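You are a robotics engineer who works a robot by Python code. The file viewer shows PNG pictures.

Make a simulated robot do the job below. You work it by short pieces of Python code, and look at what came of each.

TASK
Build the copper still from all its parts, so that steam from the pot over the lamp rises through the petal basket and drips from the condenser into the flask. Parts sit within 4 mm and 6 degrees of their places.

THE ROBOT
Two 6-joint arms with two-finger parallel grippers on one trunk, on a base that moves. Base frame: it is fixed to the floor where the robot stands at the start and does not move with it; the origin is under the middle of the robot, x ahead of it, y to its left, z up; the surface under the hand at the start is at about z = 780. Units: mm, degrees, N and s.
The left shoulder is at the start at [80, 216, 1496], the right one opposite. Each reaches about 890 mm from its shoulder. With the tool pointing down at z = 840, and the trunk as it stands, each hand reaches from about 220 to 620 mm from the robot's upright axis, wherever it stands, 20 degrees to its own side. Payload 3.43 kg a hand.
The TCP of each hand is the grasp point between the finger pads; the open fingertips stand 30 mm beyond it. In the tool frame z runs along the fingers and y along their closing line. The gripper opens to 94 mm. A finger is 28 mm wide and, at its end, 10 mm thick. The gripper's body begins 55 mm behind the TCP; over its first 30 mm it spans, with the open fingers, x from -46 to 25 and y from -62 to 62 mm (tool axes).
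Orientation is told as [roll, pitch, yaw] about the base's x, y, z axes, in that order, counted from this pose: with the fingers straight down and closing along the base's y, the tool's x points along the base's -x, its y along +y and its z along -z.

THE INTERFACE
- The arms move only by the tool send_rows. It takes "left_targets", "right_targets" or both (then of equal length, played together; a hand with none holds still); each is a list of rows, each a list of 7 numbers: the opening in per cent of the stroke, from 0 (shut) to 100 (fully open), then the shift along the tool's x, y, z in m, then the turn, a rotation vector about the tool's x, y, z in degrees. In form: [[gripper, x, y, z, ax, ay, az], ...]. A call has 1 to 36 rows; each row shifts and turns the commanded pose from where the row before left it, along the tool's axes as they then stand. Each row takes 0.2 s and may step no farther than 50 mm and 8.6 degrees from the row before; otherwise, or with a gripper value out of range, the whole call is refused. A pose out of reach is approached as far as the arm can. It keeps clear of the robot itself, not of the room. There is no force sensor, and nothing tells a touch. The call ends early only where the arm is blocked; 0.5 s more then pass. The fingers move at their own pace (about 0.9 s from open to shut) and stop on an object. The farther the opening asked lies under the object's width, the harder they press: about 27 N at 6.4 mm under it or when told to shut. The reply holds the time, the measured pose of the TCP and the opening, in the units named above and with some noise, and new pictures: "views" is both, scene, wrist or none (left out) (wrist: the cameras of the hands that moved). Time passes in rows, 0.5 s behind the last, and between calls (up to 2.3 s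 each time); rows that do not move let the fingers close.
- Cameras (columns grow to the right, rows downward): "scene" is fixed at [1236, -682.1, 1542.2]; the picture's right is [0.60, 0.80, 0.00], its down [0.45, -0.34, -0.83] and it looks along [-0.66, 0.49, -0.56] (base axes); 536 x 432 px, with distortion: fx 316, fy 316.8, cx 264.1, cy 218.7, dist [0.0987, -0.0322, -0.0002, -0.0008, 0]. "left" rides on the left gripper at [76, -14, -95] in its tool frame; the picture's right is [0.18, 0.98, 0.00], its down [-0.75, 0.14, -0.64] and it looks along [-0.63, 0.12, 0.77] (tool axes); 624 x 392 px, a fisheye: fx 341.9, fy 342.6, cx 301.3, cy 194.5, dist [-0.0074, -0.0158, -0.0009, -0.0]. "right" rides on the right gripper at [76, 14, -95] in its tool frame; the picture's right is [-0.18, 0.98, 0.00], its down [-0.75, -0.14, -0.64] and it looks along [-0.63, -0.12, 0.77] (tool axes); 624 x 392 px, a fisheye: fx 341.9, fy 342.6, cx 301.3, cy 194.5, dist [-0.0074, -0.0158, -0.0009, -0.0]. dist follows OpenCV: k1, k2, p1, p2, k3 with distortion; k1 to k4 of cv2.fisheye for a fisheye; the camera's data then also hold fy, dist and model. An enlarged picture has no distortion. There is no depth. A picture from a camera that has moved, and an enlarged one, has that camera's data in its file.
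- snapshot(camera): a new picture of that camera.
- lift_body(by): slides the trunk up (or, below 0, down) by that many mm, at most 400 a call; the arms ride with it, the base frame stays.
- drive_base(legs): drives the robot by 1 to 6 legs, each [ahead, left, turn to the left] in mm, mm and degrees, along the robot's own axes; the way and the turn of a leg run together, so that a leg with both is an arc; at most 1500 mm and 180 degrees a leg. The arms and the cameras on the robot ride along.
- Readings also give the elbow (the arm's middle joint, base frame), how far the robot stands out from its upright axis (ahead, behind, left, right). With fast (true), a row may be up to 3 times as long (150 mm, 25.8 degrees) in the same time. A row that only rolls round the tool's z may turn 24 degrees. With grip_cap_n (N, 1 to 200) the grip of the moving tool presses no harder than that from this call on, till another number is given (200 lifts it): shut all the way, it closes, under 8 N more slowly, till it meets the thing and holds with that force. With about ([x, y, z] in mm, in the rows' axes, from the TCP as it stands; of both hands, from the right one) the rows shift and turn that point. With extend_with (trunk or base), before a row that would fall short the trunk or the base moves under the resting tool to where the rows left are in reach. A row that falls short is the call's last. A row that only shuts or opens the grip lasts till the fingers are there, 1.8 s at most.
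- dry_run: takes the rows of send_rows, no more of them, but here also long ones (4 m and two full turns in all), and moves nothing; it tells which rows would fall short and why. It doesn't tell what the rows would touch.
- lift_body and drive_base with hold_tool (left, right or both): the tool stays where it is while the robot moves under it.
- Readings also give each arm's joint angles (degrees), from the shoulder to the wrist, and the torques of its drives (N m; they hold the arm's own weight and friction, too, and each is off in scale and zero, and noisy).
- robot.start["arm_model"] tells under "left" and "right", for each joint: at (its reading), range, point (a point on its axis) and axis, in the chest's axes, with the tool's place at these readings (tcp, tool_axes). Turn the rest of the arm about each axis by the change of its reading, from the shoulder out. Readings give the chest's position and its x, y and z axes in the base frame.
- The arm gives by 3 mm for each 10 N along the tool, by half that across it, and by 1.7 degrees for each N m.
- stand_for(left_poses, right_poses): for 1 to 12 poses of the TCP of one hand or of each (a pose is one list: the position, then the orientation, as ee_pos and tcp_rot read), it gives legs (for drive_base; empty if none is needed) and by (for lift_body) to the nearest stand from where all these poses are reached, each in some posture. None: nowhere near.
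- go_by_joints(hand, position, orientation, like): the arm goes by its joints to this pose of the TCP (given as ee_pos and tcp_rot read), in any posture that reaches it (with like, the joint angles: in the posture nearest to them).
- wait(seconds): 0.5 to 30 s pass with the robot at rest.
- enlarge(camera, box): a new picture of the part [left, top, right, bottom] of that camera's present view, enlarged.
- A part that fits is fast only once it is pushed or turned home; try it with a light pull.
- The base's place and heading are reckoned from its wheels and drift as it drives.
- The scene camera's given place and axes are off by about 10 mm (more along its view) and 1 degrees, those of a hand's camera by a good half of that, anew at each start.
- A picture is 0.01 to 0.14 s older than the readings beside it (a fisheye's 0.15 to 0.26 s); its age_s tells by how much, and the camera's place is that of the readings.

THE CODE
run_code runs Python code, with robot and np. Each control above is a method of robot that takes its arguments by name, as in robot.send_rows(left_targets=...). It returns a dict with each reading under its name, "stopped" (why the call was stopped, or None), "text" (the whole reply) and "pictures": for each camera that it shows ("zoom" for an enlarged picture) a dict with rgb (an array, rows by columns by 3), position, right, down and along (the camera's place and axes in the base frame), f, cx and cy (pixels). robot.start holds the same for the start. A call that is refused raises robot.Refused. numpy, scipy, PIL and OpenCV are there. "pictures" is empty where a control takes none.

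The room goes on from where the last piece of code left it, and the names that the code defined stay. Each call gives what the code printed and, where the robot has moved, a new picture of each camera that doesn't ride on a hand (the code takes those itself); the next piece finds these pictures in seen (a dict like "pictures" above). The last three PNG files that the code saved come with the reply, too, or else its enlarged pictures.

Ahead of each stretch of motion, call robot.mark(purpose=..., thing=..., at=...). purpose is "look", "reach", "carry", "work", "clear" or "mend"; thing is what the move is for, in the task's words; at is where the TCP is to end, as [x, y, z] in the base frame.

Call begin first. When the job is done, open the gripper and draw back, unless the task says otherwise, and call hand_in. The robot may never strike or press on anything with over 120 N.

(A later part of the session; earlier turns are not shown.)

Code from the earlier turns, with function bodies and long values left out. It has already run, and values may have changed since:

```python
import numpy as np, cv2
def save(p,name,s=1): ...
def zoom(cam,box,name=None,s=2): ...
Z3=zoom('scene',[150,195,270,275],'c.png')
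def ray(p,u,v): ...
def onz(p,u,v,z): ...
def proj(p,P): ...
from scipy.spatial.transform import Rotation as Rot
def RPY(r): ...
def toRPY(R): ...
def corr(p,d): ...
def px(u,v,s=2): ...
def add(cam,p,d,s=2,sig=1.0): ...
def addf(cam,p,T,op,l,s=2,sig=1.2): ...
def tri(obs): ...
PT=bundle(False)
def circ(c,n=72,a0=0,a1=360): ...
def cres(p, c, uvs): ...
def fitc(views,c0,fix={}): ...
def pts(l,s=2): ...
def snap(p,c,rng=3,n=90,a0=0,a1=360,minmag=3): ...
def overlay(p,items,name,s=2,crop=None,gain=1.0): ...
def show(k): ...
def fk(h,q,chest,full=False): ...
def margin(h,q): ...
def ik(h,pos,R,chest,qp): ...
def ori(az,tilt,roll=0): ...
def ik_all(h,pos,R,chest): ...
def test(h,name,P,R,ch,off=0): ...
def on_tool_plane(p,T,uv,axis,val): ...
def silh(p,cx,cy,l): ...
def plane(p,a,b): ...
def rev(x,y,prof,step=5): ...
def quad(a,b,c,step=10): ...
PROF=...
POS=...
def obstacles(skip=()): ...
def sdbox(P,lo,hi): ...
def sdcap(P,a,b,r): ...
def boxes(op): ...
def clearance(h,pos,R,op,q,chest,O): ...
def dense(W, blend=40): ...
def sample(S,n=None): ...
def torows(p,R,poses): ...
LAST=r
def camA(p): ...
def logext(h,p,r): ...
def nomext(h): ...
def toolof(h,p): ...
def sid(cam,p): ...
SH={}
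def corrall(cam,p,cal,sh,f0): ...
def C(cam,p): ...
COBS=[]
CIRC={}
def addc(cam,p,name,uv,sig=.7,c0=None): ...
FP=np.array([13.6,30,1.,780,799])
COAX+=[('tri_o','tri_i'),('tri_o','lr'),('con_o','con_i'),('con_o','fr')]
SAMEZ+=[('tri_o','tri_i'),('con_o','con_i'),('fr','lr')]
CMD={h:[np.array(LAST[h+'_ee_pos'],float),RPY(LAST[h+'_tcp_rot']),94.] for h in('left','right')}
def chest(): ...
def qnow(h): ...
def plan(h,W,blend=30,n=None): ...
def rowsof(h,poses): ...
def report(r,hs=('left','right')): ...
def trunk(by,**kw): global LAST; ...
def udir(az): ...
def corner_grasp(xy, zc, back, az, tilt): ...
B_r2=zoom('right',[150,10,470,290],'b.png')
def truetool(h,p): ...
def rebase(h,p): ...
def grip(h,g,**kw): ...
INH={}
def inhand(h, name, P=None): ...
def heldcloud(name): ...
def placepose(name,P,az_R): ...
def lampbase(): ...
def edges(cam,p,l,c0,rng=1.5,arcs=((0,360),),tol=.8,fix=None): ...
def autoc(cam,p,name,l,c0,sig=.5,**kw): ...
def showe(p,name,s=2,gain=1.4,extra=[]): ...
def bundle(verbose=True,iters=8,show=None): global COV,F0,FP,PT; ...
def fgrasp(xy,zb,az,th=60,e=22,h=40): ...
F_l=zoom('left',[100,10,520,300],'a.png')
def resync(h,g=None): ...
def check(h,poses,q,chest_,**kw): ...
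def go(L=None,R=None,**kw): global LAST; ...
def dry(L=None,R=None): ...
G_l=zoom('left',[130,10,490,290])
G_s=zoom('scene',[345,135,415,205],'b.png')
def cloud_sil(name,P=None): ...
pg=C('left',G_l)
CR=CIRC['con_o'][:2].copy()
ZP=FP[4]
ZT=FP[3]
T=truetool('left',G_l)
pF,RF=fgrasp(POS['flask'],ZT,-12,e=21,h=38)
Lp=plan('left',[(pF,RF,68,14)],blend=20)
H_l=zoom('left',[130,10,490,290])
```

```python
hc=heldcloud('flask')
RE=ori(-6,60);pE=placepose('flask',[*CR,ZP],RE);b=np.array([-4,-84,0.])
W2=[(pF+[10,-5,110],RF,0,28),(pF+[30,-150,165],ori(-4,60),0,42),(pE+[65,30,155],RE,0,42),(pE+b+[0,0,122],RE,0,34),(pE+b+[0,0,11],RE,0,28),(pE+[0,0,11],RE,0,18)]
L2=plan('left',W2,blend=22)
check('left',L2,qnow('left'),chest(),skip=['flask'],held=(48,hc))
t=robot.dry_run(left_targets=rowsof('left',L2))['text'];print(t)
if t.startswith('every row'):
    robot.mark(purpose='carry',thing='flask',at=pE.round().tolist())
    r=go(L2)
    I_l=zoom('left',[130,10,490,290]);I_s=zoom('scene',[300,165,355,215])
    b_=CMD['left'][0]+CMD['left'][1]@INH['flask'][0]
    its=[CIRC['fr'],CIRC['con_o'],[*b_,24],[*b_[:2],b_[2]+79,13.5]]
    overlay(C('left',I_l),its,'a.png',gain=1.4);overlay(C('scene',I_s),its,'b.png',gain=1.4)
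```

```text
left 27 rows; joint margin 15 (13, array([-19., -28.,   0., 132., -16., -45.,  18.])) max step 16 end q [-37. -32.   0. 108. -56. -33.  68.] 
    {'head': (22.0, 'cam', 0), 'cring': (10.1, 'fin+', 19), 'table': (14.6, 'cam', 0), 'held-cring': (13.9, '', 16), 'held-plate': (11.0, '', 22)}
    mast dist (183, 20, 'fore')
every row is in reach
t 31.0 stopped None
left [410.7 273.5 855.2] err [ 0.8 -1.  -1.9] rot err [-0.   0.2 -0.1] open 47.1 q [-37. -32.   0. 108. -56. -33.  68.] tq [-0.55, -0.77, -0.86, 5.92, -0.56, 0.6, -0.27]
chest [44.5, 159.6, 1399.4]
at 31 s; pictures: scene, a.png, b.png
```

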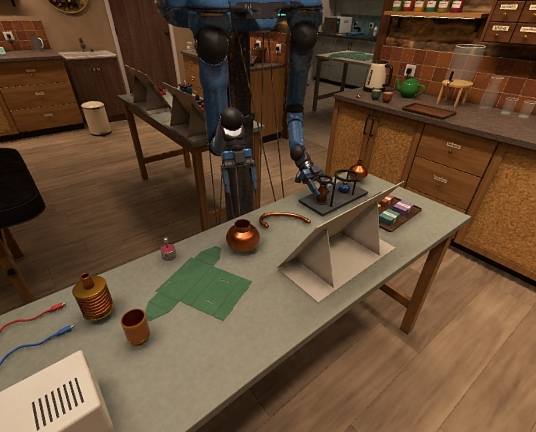

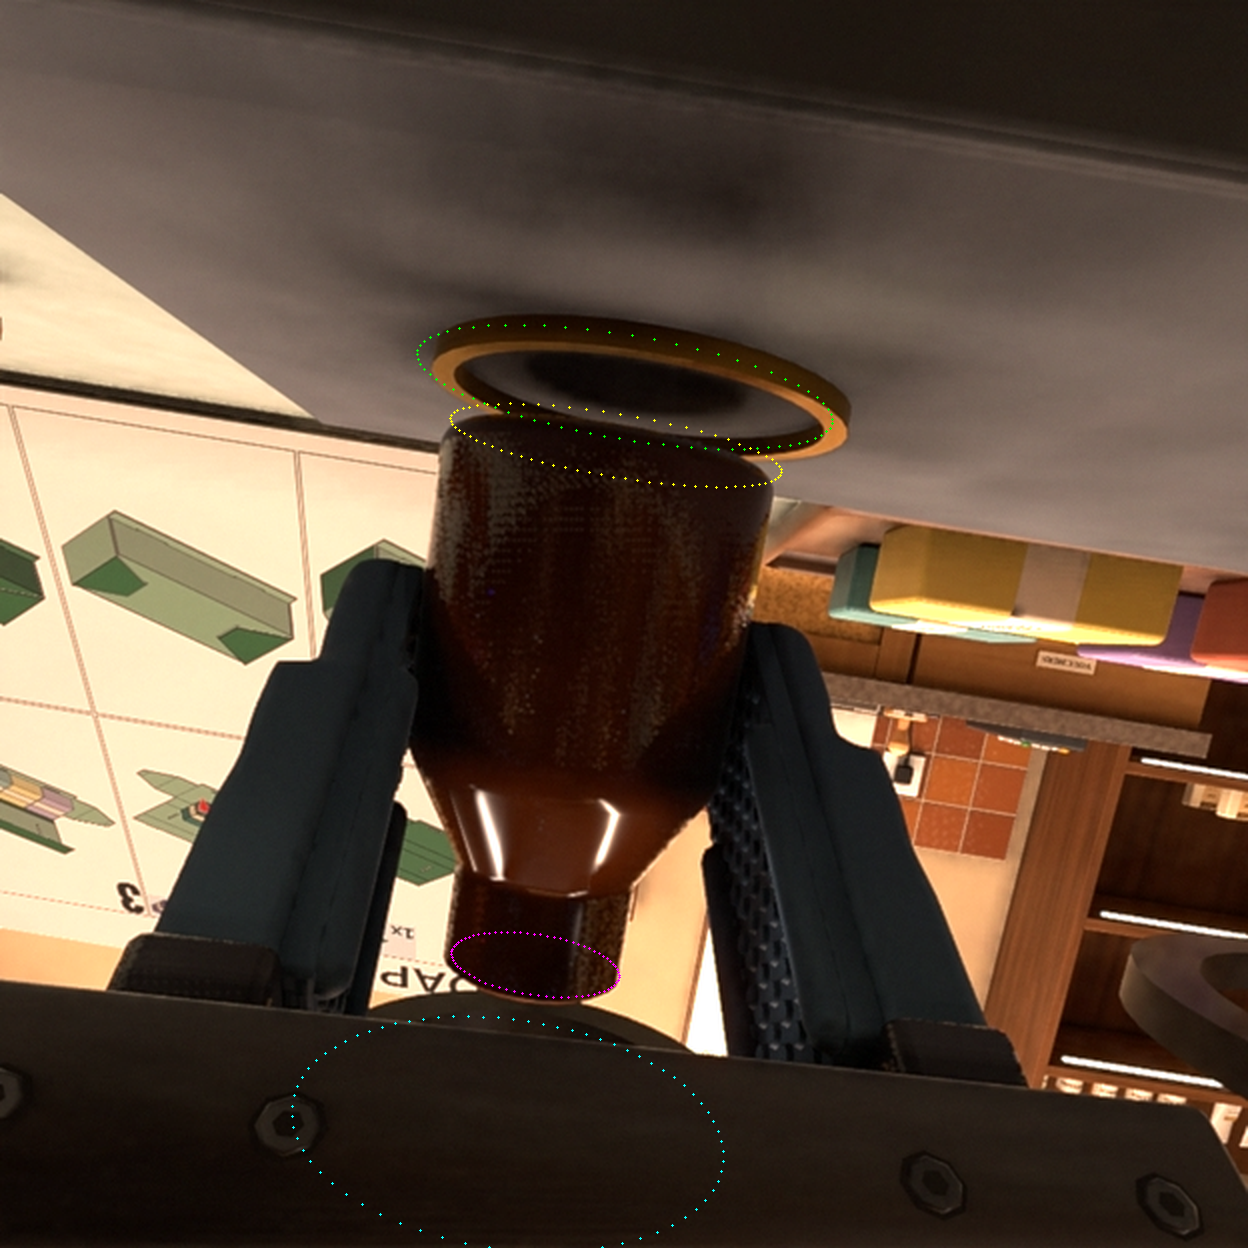

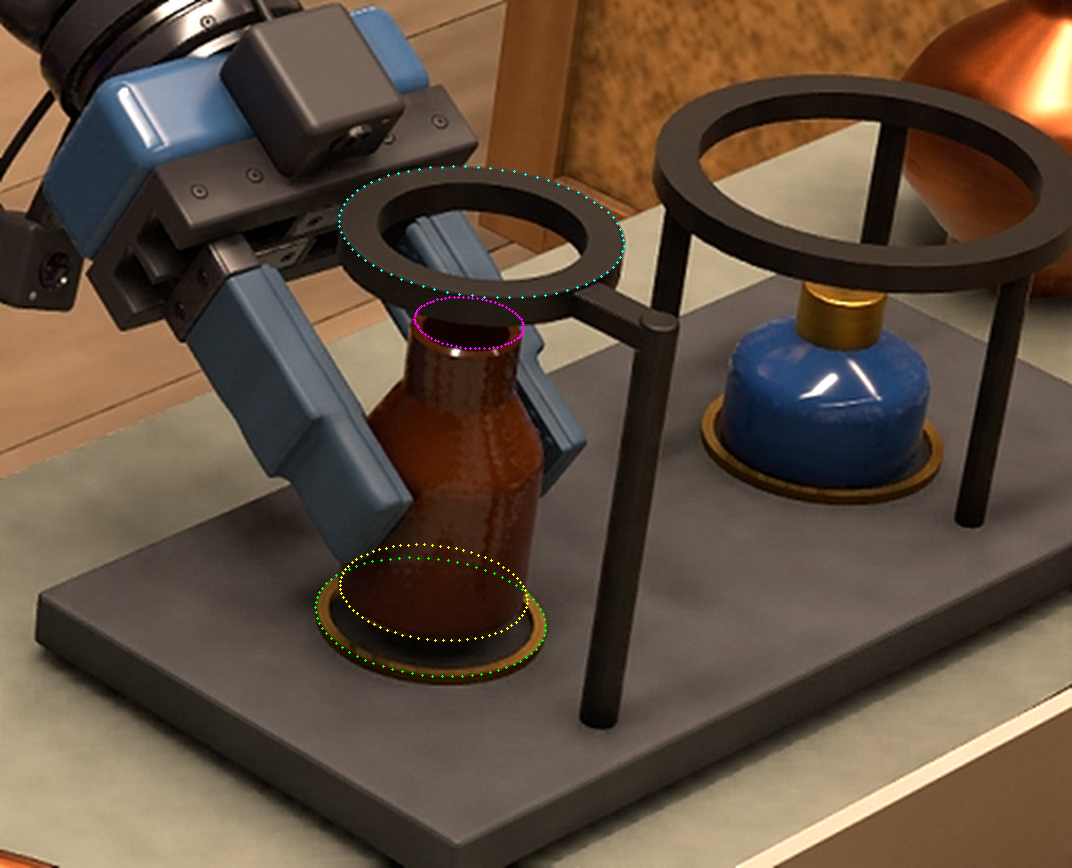

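```python
autoc('left',I_l,'fr',[(432,368),(640,348),(849,432),(795,459),(520,338)],CIRC['fr'],sig=1,arcs=((70,290),))
autoc('left',I_l,'fri',[(455,372),(640,360),(826,430),(520,349)],CIRC['fr'],sig=1,arcs=((90,270),))
COAX.append(('fr','fri'));SAMEZ.append(('fr','fri'))
bundle(False,show=['fr','fri','con_o','tri_o']);print(SH[sid('left',I_l)])
def axisfit(views,x0):
    # views: (pic, [(uvL,uvR)]) pairs of silhouette points of a vertical round body -> axis x,y
    A=[];b=[]
    for p,prs in views:
        for ua,ub in prs:
            o,d1=ray(p,*px(*ua));_,d2=ray(p,*px(*ub));d=d1[:2]/np.linalg.norm(d1[:2])+d2[:2]/np.linalg.norm(d2[:2]);d/=np.linalg.norm(d)
            n=np.array([-d[1],d[0]]);A.append(n);b.append(n@o[:2])
    return np.linalg.lstsq(np.array(A),np.array(b),rcond=None)[0]
pi_=C('left',I_l);ps=C('scene',I_s)
ax=axisfit([(pi_,[((438,480),(770,525)),((449,930),(625,945))]),(ps,[((407,370),(518,375)),((344,580),(532,580))])],None);print(ax,CIRC['fr'])
print('ring check scene',axisfit([(pi_,[((432,366),(851,420))]),(ps,[((316,607),(546,628))])],None))
print('base z',fitc([(pi_,pts([(520,413),(600,418),(700,438)]))],[*ax,808,23.5],{0:ax[0],1:ax[1],3:23.5}),'top',fitc([(pi_,pts([(540,1001),(500,996),(580,1002)]))],[*ax,888,13.5],{0:ax[0],1:ax[1],3:13.5}))
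T=truetool('left',I_l);print(T[0],CMD['left'][0],T[0]+T[1]@INH['flask'][0])
```

```text
left fr [434.7 274.9 801.3  31. ] 36
left fri [434.8 274.9 801.3  27.8] 30
{'scene': array([-0.34,  1.13,  0.09, -0.8 , -3.55, -6.44]), 'left': array([-0.99, -0.04,  0.21,  1.93, -3.92, -2.69]), 'right': array([-0.3 ,  0.25, -0.04,  4.33,  0.32,  7.23])} FP [ 13.71  30.07   0.92 778.76 797.99] F0 [-0.44  0.65 -0.06]
big []
con_o [427.7 273.2 913.7  35. ] [0.8 0.5 0.7 0.1]
fr [427.7 273.2 801.7  29.6] [0.8 0.5 0.7 0.1]
fri [427.7 273.2 801.7  26.5] [0.8 0.5 0.7 0.2]
tri_o [426.  428.  884.1  55.9] [0.8 0.5 0.7 0.1]
[ 0.1 -0.1 -0.  -1.3 -1.2 -0.2]
[430.4 270.5] [427.7 273.2 801.7  29.6]
ring check scene [427.8 273.4]
base z (array([430.4, 270.5, 807.8,  23.5]), 0.6134962950547104) top (array([430.4, 270.5, 888.7,  13.5]), 0.4828363484085407)
[408.2 272.3 855.3] [409.9 274.5 857.1] [426.1 270.4 806.8]
at 31 s; pictures: none, as the robot has not moved
```

```python
TRI=CIRC['tri_o'][:2].copy();CR=CIRC['con_o'][:2].copy();ZP=FP[4];ZT=FP[3]
CMD['left'][0]=T[0].copy();p,R=CMD['left'][:2]
Lp=plan('left',[(p+[-1.8,2.8,-3],R,0,5),(p+[-1.8,2.8,-10.6],R,0,5)],blend=12)
r=go(Lp)
J_l=zoom('left',[180,10,440,210],'a.png');J_s=zoom('scene',[300,170,345,215],'b.png')
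```

```text
t 31.9 stopped None
left [407.9 276.7 846. ] err [1.5 1.6 1.3] rot err [-0.   0.1 -0.2] open 47.1 q [-37. -32.   0. 106. -58. -31.  71.] tq [-1.32, -1.63, -0.49, 5.19, -0.15, 0.42, -0.16]
chest [44.5, 159.6, 1399.5]
at 32 s; pictures: scene, a.png, b.png
```

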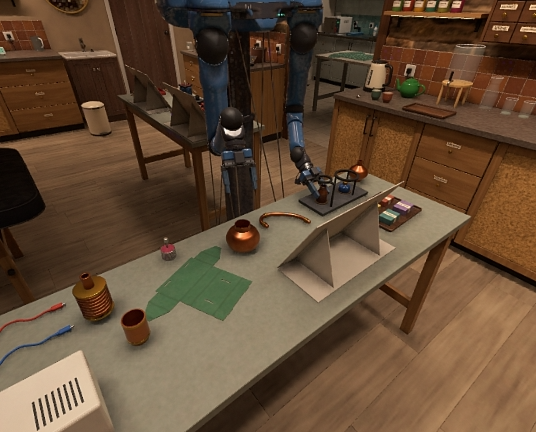

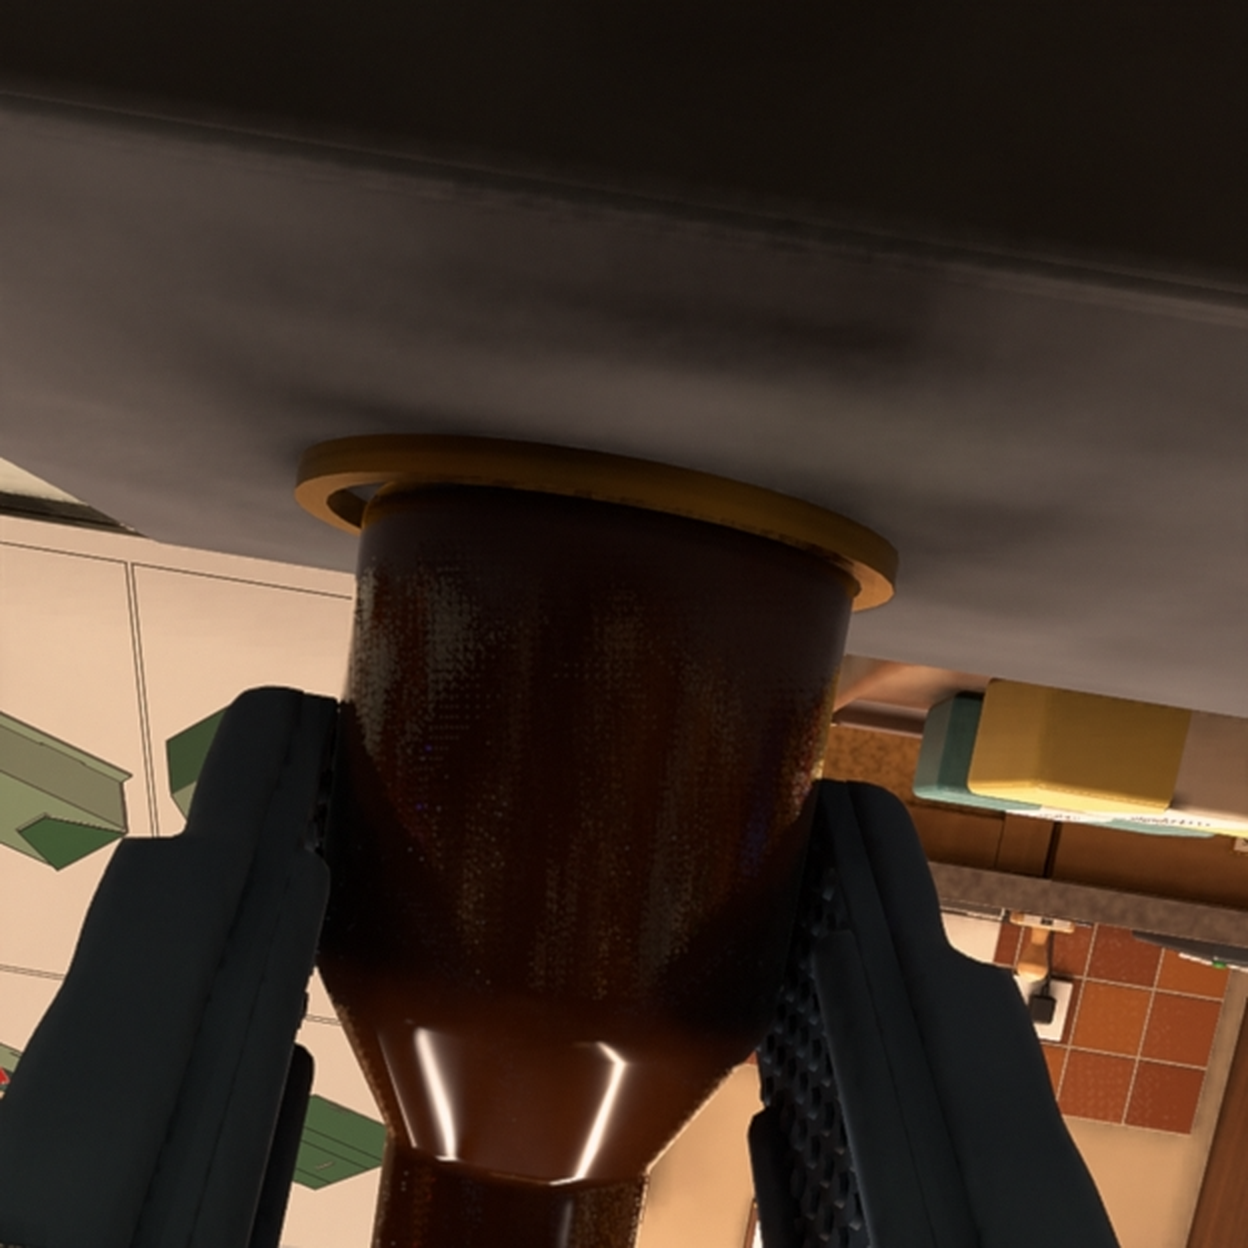

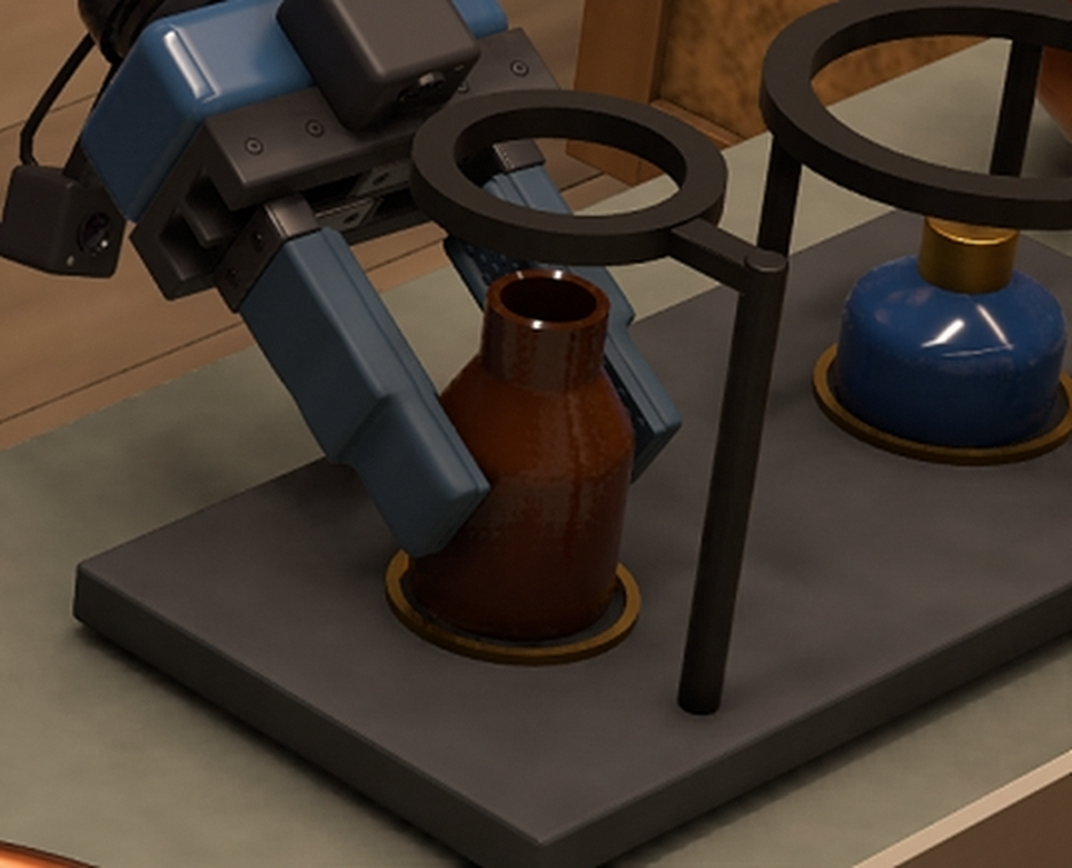

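```python
POS['flask']=[*CR,ZP];POS['lamp']=[*TRI,ZP]
po=CIRC['pot_o'];print(po)
pb=C('right',B_r2)
print('neck base',fitc([(pb,pts([(290,92),(330,37),(640,42),(678,95)]))],[*po[:2],863,29],{0:po[0],1:po[1],3:29.3}))
print('neck base scene',fitc([(C('scene',Z3),pts([(765,392),(800,408),(830,411),(870,401)]))],[*po[:2],863,29],{0:po[0],1:po[1],3:29}))
Tb=truetool('right',B_r2);print(Tb[0],CMD['right'][0],LAST['right_ee_pos'])
POS['pot']=[po[0],po[1],ZT]
p,R=CMD['left'][:2];sv=CMD['left'][2];CMD['left'][2]=88
Ww=[(p+[-22,2,25],R,88,20),(p+[-22,5,140],ori(-6,56),88,36),(np.array([470,470,1000.]),ori(3,46),75,42),(np.array([530,690,975.]),ori(12,40),60,42)]
Lp=plan('left',Ww,blend=24);CMD['left'][2]=sv
q=check('left',Lp,qnow('left'),chest());e=Lp[-1]
check('left',[(e[0]-[0,0,90],e[1],60)],q,chest()-[0,0,90],thr=60)
dry(Lp)
```

```text
[ 452.3 -172.   879.5   28.9]
neck base (array([ 452.3, -172. ,  858.5,   29.3]), 0.5620797063250705)
neck base scene (array([ 452.3, -172. ,  860.5,   29. ]), 0.44273099802246785)
[ 445.3 -168.   954.9] [ 446.4 -166.3 1045.6] [444.5, -169.9, 1041.8]
left 17 rows; joint margin 8 (7, array([ -1., -35.,   0., 139.,   1., -52.,  -1.])) max step 21 end q [ 46.   9.   0. 103.  22. -78. -32.] 
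    {'flask': (19.7, 'tip+', 0), 'cring': (11.4, 'tip-', 3)}
    mast dist (180, 9, 'upper')
left 1 rows; joint margin 37 (0, array([ 46.,   9.,   0., 103.,  22., -78., -32.])) max step 0 end q [ 46.   9.   0. 103.  22. -78. -32.] 
    {'head': (33.7, 'cam', 0)}
    mast dist (230, 0, 'upper')
every row is in reach
at 32 s; pictures: scene
```

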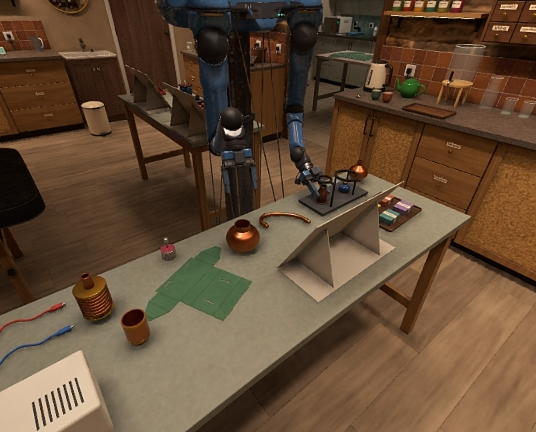

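```python
CMD['right'][0]=np.array([445.0,-169.0,1042.])
PROF['pot']=[(40,0),(58,22),(63.5,42),(60,58),(48,72),(29,81),(29,100.7),(26,100.7)]
pP,RP=corner_grasp(POS['pot'],862.5,7,-19.5,22)
Ww[2]=(np.array([485,465,995.]),ori(3,44),75,42)
robot.mark(purpose='clear',thing='flask',at=[530,690,975])
r=grip('left',88)
Lp=plan('left',Ww,blend=24);Rp=plan('right',[(pP+[0,0,35],RP,80,16),(pP,RP,78,9)],blend=24)
check('left',Lp,qnow('left'),chest());check('right',Rp,qnow('right'),chest())
n=len(Lp);Rp=[tuple(CMD['right'])]*(n-len(Rp))+Rp
t=robot.dry_run(left_targets=rowsof('left',Lp),right_targets=rowsof('right',Rp))['text'];print(t)
if t.startswith('every row'):
    r=go(Lp,Rp)
    K_r=zoom('right',[120,10,500,290]);K_s=zoom('scene',[295,150,385,220],'b.png')
    overlay(C('right',K_r),[CIRC['pot_o'],CIRC['pot_i']],'a.png',gain=1.4)
```

```text
t 33.1 stopped None
left [408.2 276.  846. ] err [1.8 0.9 1.3] rot err [ 0.  -0.1 -0.2] open 87.8 q [-37. -32.   0. 106. -59. -31.  71.] tq [-0.45, -1.7, -0.56, 5.52, -0.37, 0.54, -0.12]
chest [44.6, 159.6, 1399.4]
left 17 rows; joint margin 9 (6, array([-15., -37.,   0., 138., -12., -49.,  15.])) max step 21 end q [ 46.   9.   0. 104.  22. -78. -32.] 
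    {'flask': (19.7, 'tip+', 0), 'cring': (11.5, 'tip-', 3)}
    mast dist (188, 9, 'upper')
right 12 rows; joint margin 7 (0, array([  19.,  -10.,    0.,  140.,   -0., -101.,    0.])) max step 3 end q [ 19. -14.   0. 119.  -0. -83.   0.] 
    {'pot': (7.3, 'tip-', 11)}
    mast dist (201, 10, 'upper')
every row is in reach
t 37.3 stopped None
left [531.6 691.  974. ] err [ 1.6  1.  -1. ] rot err [-0.1 -0.1 -0.1] open 60.8 q [ 46.   9.   0. 103.  22. -78. -32.] tq [-0.56, 11.48, -0.6, 5.76, 0.48, 0.95, -0.32]
right [ 448.3 -168.5  897.6] err [1.2 1.7 2.2] rot err [ 0.2 -0.1 -0. ] open 78.3 q [ 19. -14.   0. 119.  -0. -83.   0.] tq [-0.84, 5.28, -0.57, 7.61, 0.08, 0.34, 0.01]
chest [44.7, 159.8, 1399.4]
at 37 s; pictures: scene, b.png, a.png
```

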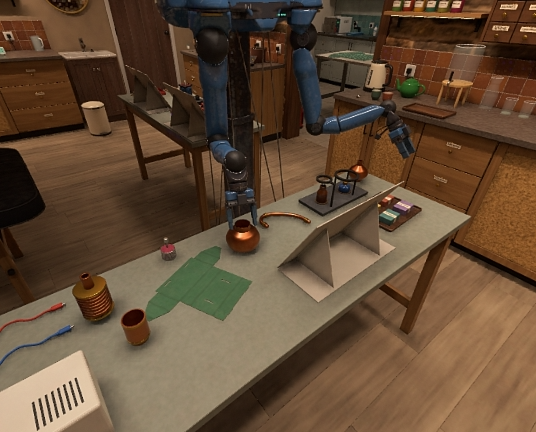

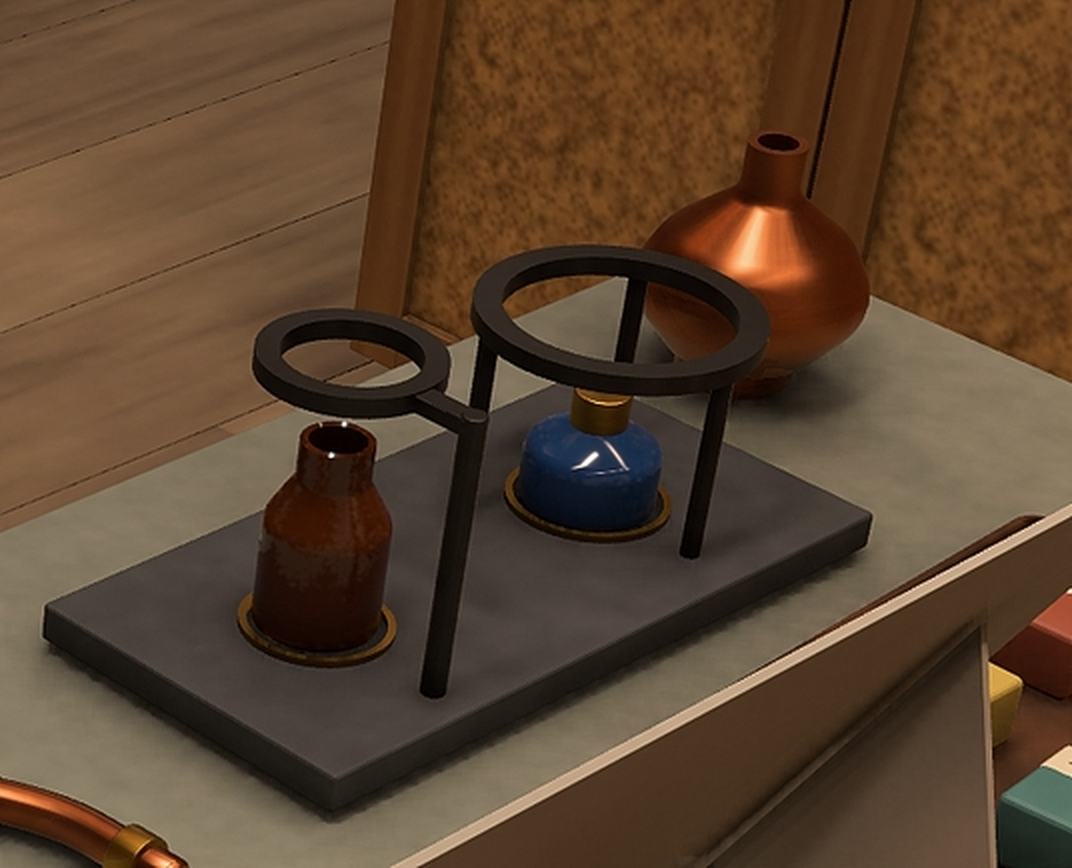

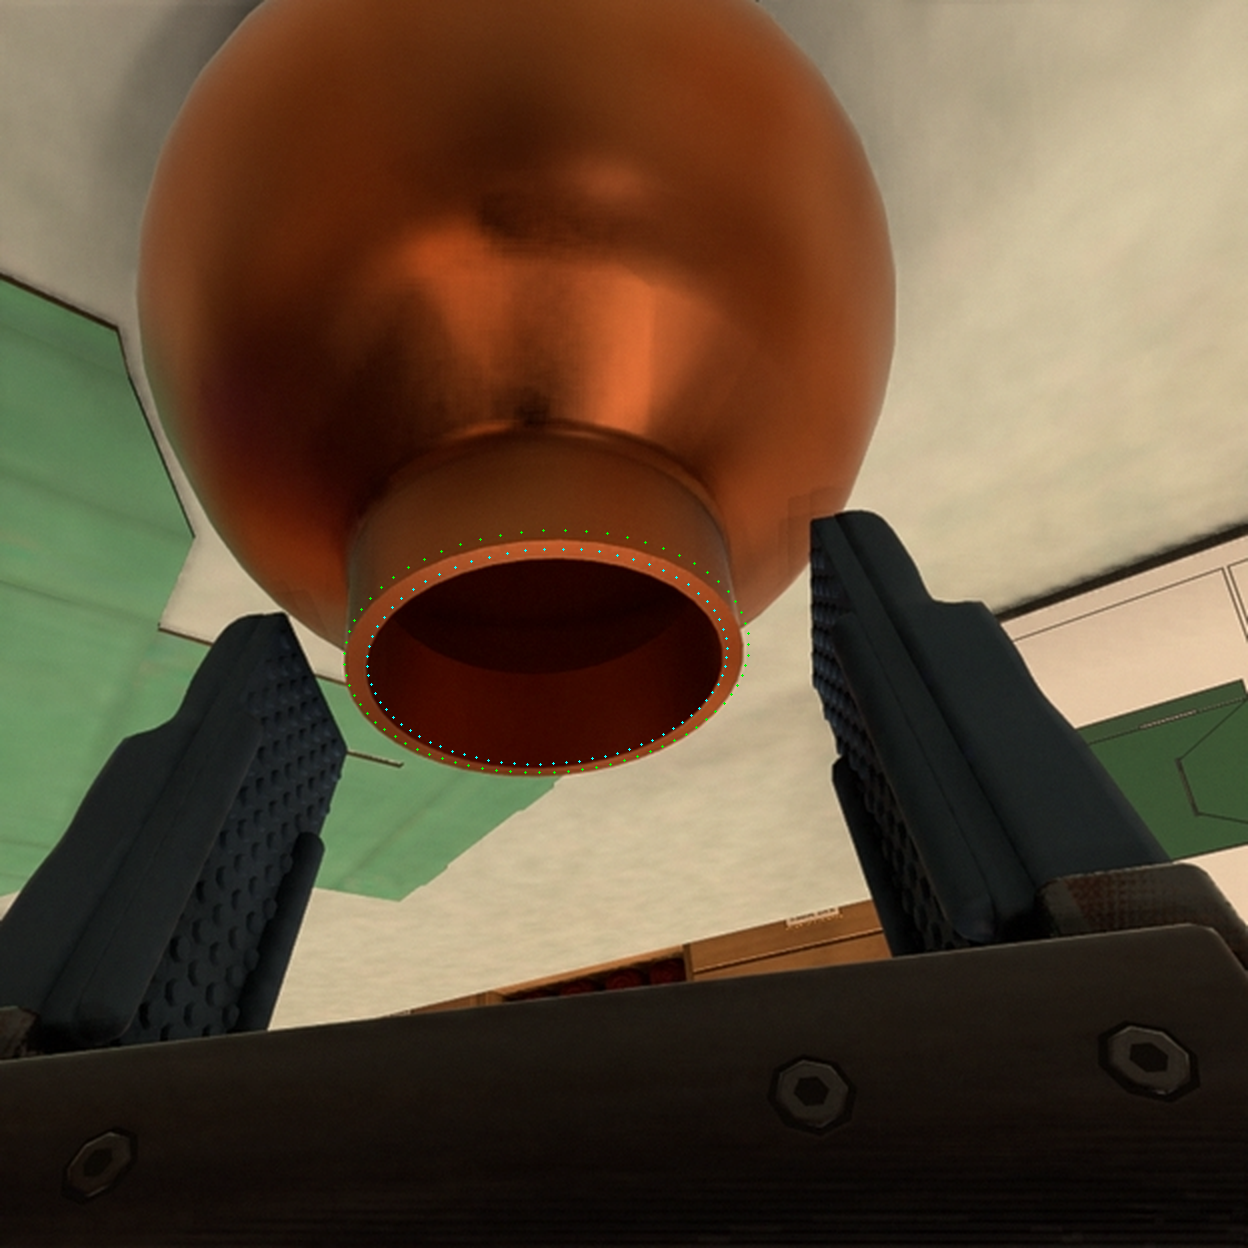

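```python
add('right',K_r,dict(cD=(119,328),cE=(193,537),cF=(159,629),cH=(402,900)),sig=1)
autoc('right',K_r,'pot_o',[(345,665),(550,539),(744,648),(540,776)],CIRC['pot_o'],sig=.7)
autoc('right',K_r,'pot_i',[(367,665),(550,558),(722,652),(540,767)],CIRC['pot_i'],sig=.7)
bundle(False,show=['pot_o','tri_o'])
T=truetool('right',K_r);print(T[0],T[0]-CMD['right'][0],np.degrees(Rot.from_matrix(T[1]@CMD['right'][1].T).as_rotvec()))
CMD['right'][0]=T[0].copy();POS['pot']=[*CIRC['pot_o'][:2],FP[3]]
print(inhand('right','pot')[0], 'neck top in tool',T[1].T@(CIRC['pot_o'][:3]-T[0]))
robot.mark(purpose='reach',thing='pot',at=T[0].round().tolist())
r=grip('right',0)
K_r2=zoom('right',[120,10,500,290],'a.png')
```

```text
right pot_o [ 453.3 -173.2  879.5   28.8] 59
right pot_i [ 453.4 -173.2  879.5   25.7] 60
{'scene': array([-0.32,  1.12,  0.07, -0.54, -2.78, -7.02]), 'left': array([-0.99, -0.04,  0.22,  1.93, -3.94, -2.74]), 'right': array([-0.37,  0.24, -0.03,  4.33,  0.15,  7.13])} FP [ 13.72  30.1    0.94 778.98 797.95] F0 [-0.04 -0.02 -0.03]
big []
pot_o [ 452.9 -172.6  879.4   28.9] [0.8 0.6 0.8 0.1]
tri_o [426.  427.9 884.   55.9] [0.8 0.5 0.7 0.1]
[ 447.8 -169.7  897.3] [0.7 0.5 1.9] [ 0.1  0.1 -0.2]
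[ 39.   -1.  111.9] neck top in tool [ 1.4 -1.  18.8]
t 38.5 stopped None
right [ 448.2 -168.2  897.9] err [0.4 1.5 0.6] rot err [-0.2 -0.3 -0.2] open 58.8 q [ 19. -14.   0. 119.  -0. -83.   1.] tq [-0.58, 5.53, -0.57, 7.4, 0.2, 0.31, -0.03]
chest [44.5, 159.7, 1399.4]
at 39 s; pictures: scene, a.png
```

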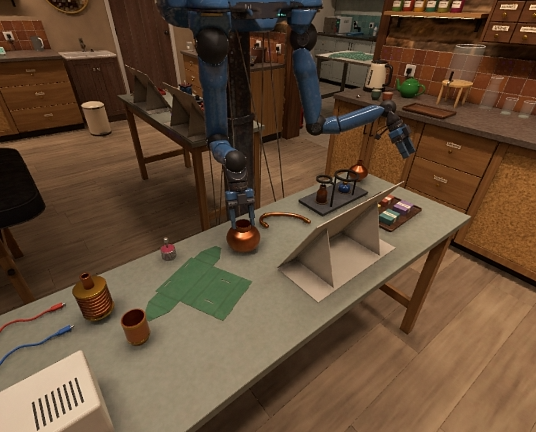

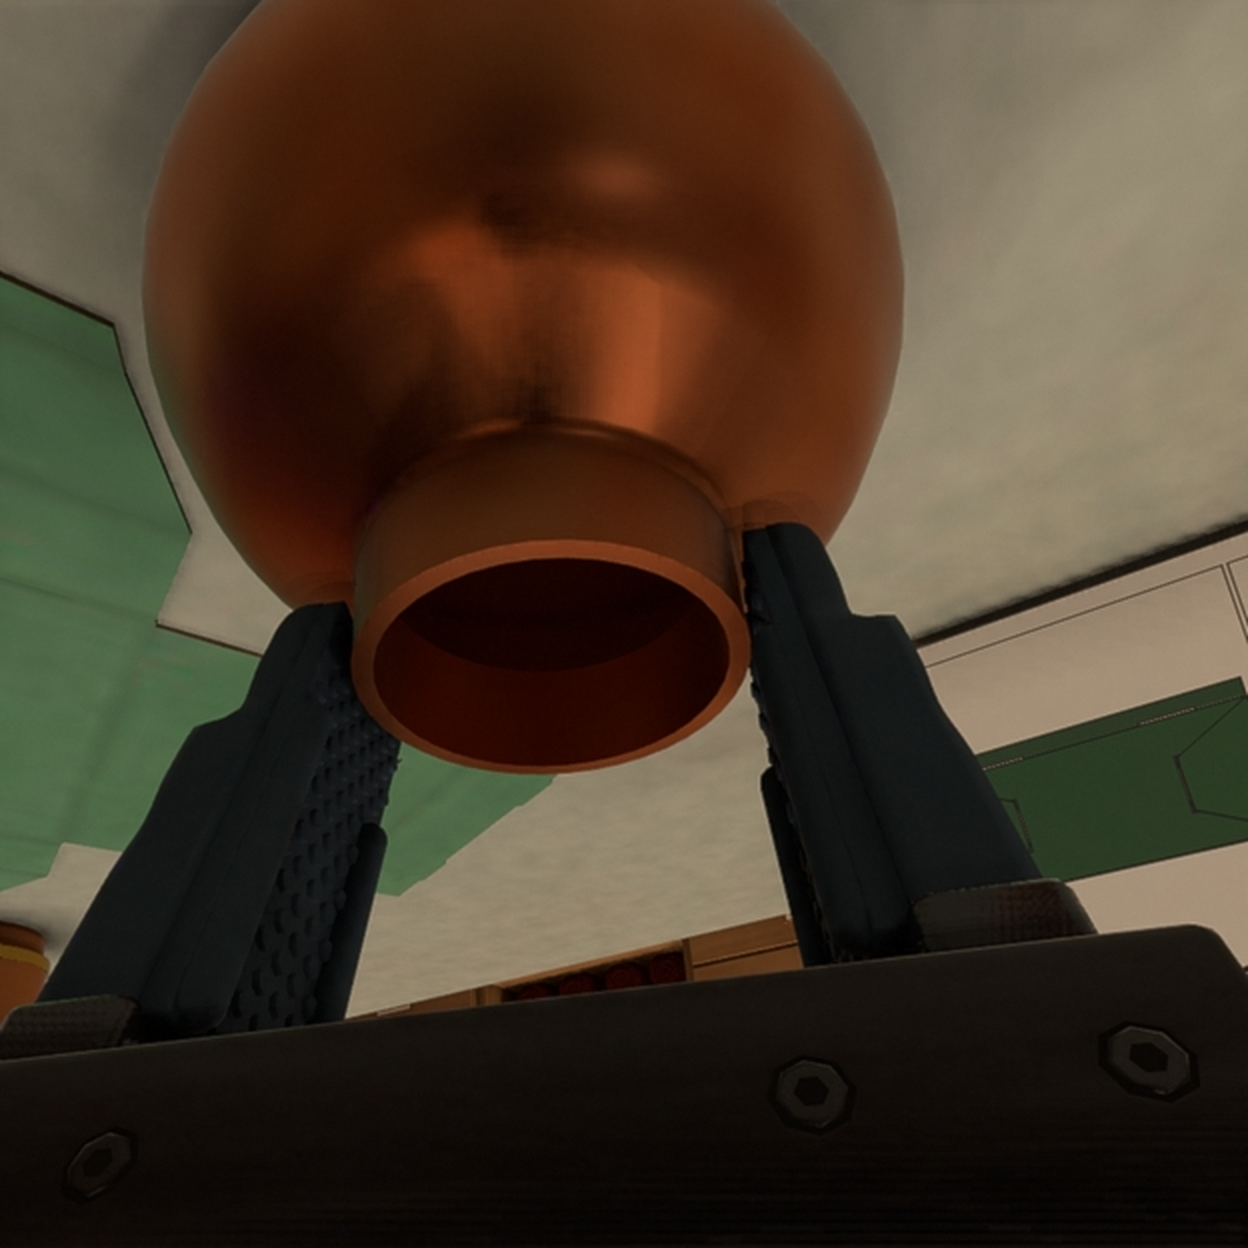

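```python
INH['pot']=(INH['pot'][0]*[1,0,1],INH['pot'][1]);hc=heldcloud('pot')
RT=ori(56,22);pT=placepose('pot',[*TRI,884+16],RT)
p=CMD['right'][0]
W=[(p+[4,4,55],RP,0,20),(np.array([520,130,1050.]),ori(24,22),0,40),(pT+[10,-20,34],RT,0,38),(pT,RT,0,14)]
Rp=plan('right',W,blend=26)
check('right',Rp,qnow('right'),chest(),skip=['pot'],held=(58,hc))
t=robot.dry_run(right_targets=rowsof('right',Rp))['text'];print(t)
```

```text
right 23 rows; joint margin 4 (11, array([ -27.,   11.,    0.,  122.,   -1., -111.,    1.])) max step 6 end q [-58.  26.   0.  93.  -1. -97.   2.] 
    {'held-tripod': (17.6, '', 22), 'held-cring': (19.7, '', 14)}
    mast dist (181, 22, 'upper')
right hand would fall short: row 21, 22, 23 (row 21: the arm would meet the robot's body; short by 10.0 mm and 0.0 degrees; no clear posture reaches the last pose from here; it does with the base 0.0 mm ahead and 100.0 to the left; it does with the tool turned by [-3.0, 14.0, 4.0] degrees about the base axes; with extend_with the robot looks for a place from which the rows are in reach)
at 39 s; pictures: scene
```

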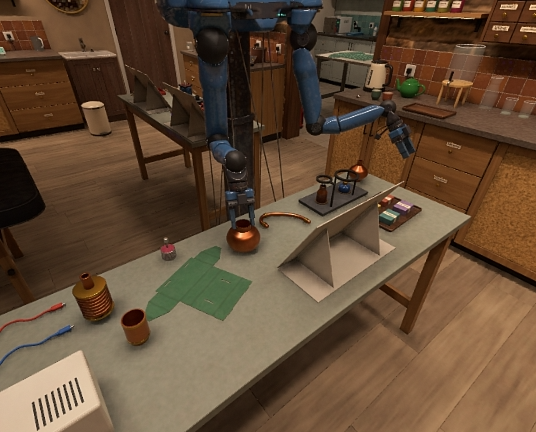

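```python
RT=ori(82,22);pT=placepose('pot',[*TRI,884+16],RT)
W=[(p+[4,4,55],RP,0,20),(np.array([530,130,1048.]),ori(30,22),0,40),(pT+[14,-20,34],ori(78,22),0,38),(pT,RT,0,14)]
Rp=plan('right',W,blend=26)
check('right',Rp,qnow('right'),chest(),skip=['pot'],held=(58,hc))
t=robot.dry_run(right_targets=rowsof('right',Rp+[(pT-[0,0,40],RT,0)]))['text'];print(t)
if t.startswith('every row'):
    robot.mark(purpose='carry',thing='pot',at=(pT-[0,0,28]).round().tolist())
    r=go(None,Rp)
    M_r=zoom('right',[120,0,500,270]);M_s=zoom('scene',[315,135,380,200])
    b_=CMD['right'][0]+CMD['right'][1]@INH['pot'][0]
    its=[CIRC['tri_o'],CIRC['tri_i'],[*b_,44],[*b_[:2],b_[2]+100.4,28.9]]
    overlay(C('right',M_r),its,'a.png',gain=1.4);overlay(C('scene',M_s),its,'b.png',gain=1.4)
```

```text
right 23 rows; joint margin 5 (11, array([ -25.,   12.,    0.,  120.,    3., -110.,   -6.])) max step 6 end q [-54.  27.   0.  91.  10. -98. -25.] 
    {'held-tripod': (17.6, '', 22), 'held-cring': (18.6, '', 14)}
    mast dist (191, 22, 'upper')
every row is in reach
t 43.6 stopped None
right [ 424.4  421.  1018.6] err [-0.8 -1.3  0.2] rot err [-0.1 -0.3  0.1] open 58.8 q [-54.  27.   0.  91.  10. -98. -25.] tq [0.1, 20.93, -0.6, 8.81, 0.47, 0.41, -0.02]
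chest [45.0, 160.1, 1399.4]
at 44 s; pictures: scene, a.png, b.png
```

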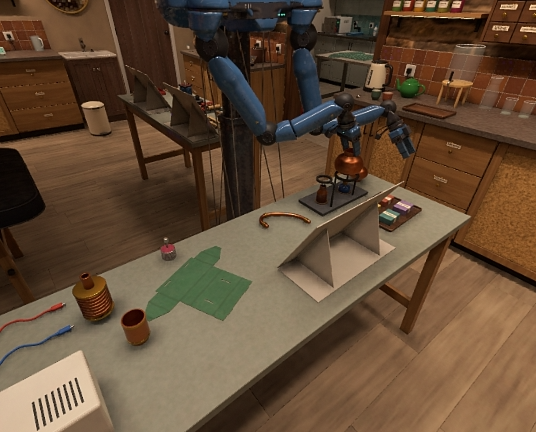

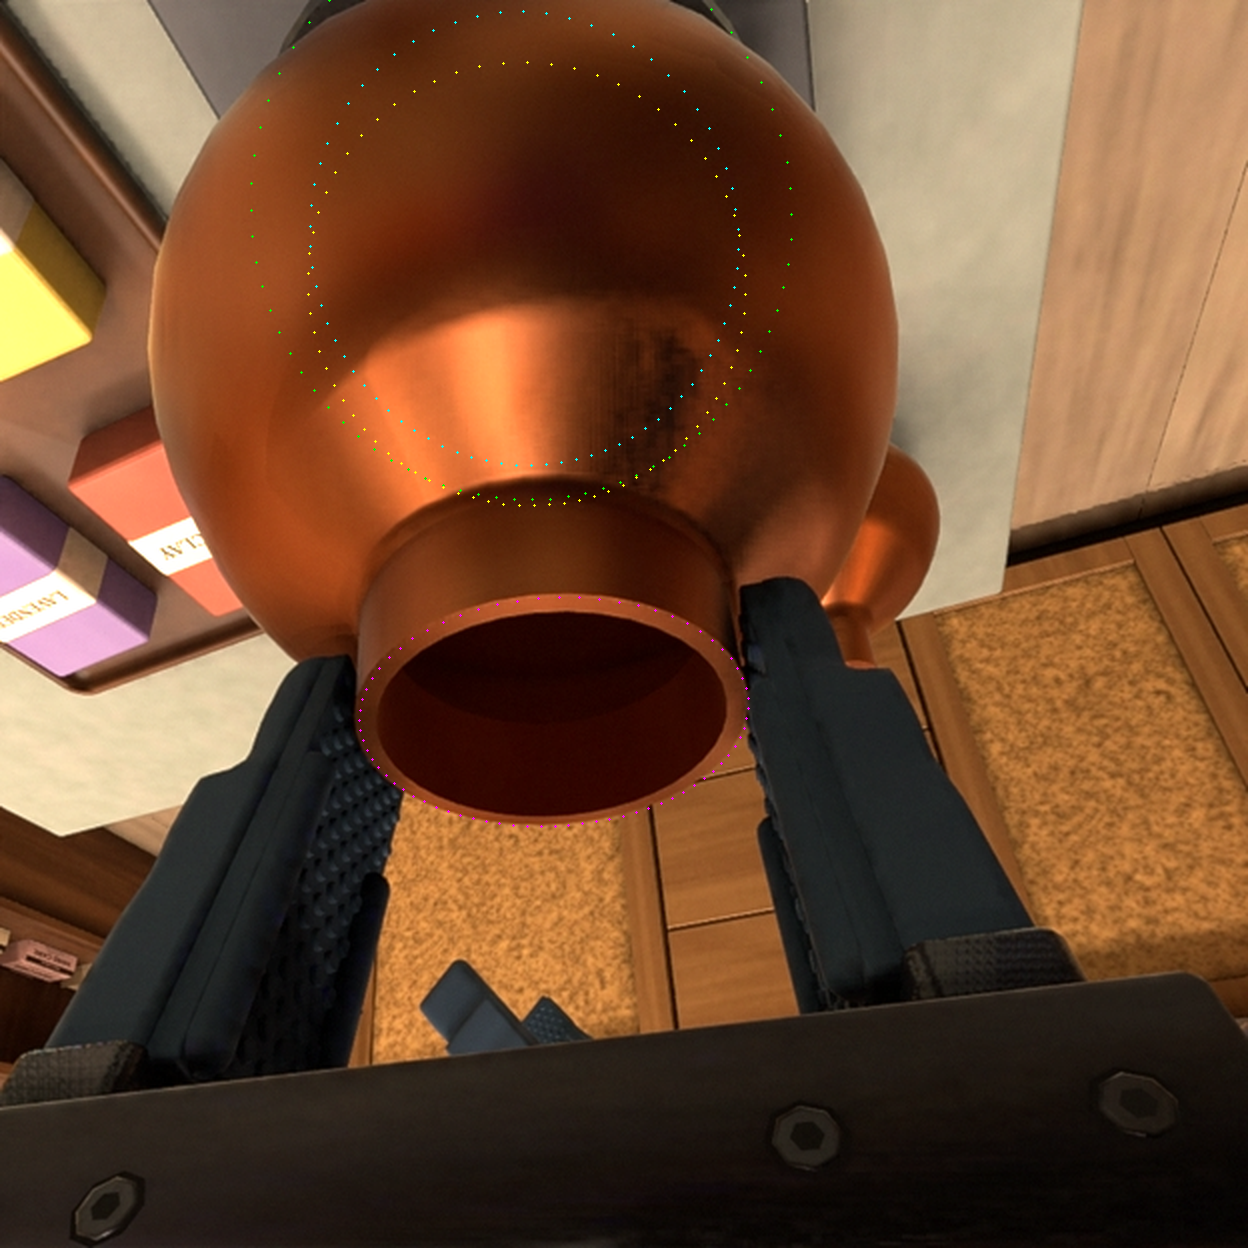

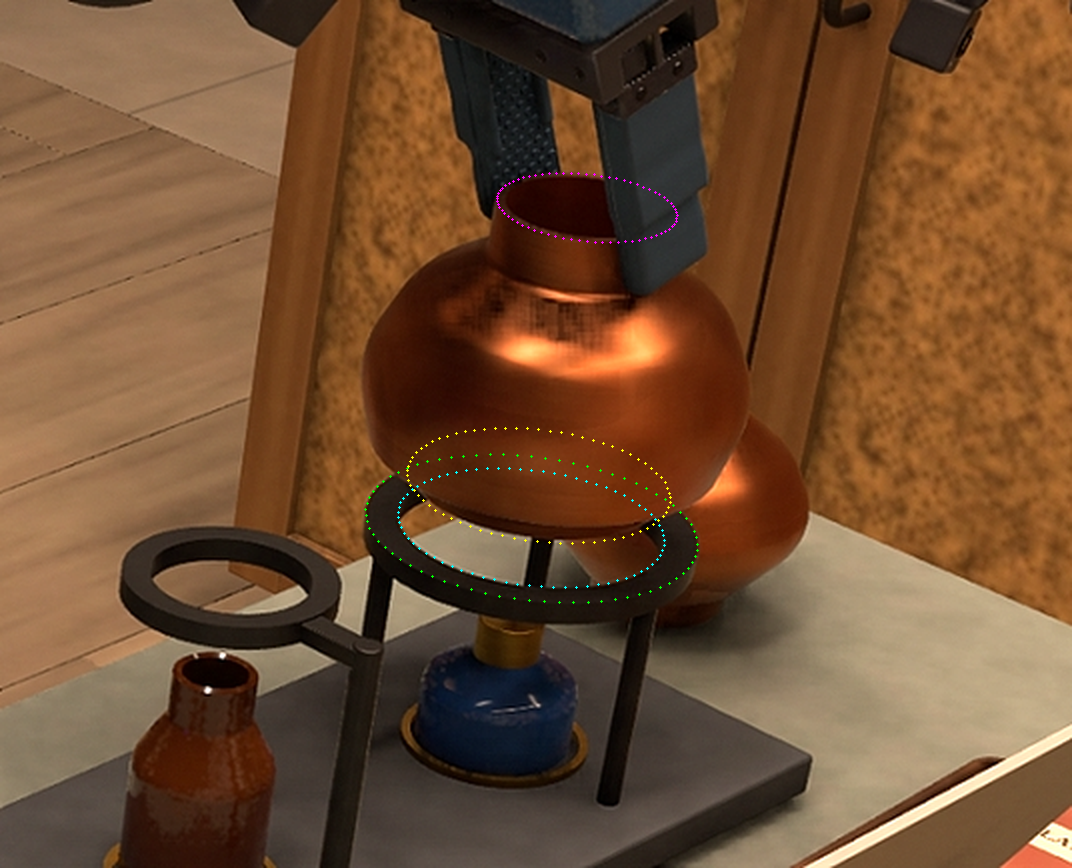

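```python
M_s2=zoom('scene',[330,160,365,188]);M_r2=zoom('right',[130,0,470,60])
its=[CIRC['tri_o'],CIRC['tri_i'],[*b_,42]]
overlay(C('scene',M_s2),its,'a.png',gain=1.8);overlay(C('right',M_r2),its[:1]+[PT['p1'],PT['p2'],PT['p3'],PT['p4']],'b.png',gain=1.6)
```

```text
at 44 s; pictures: a.png, b.png
```

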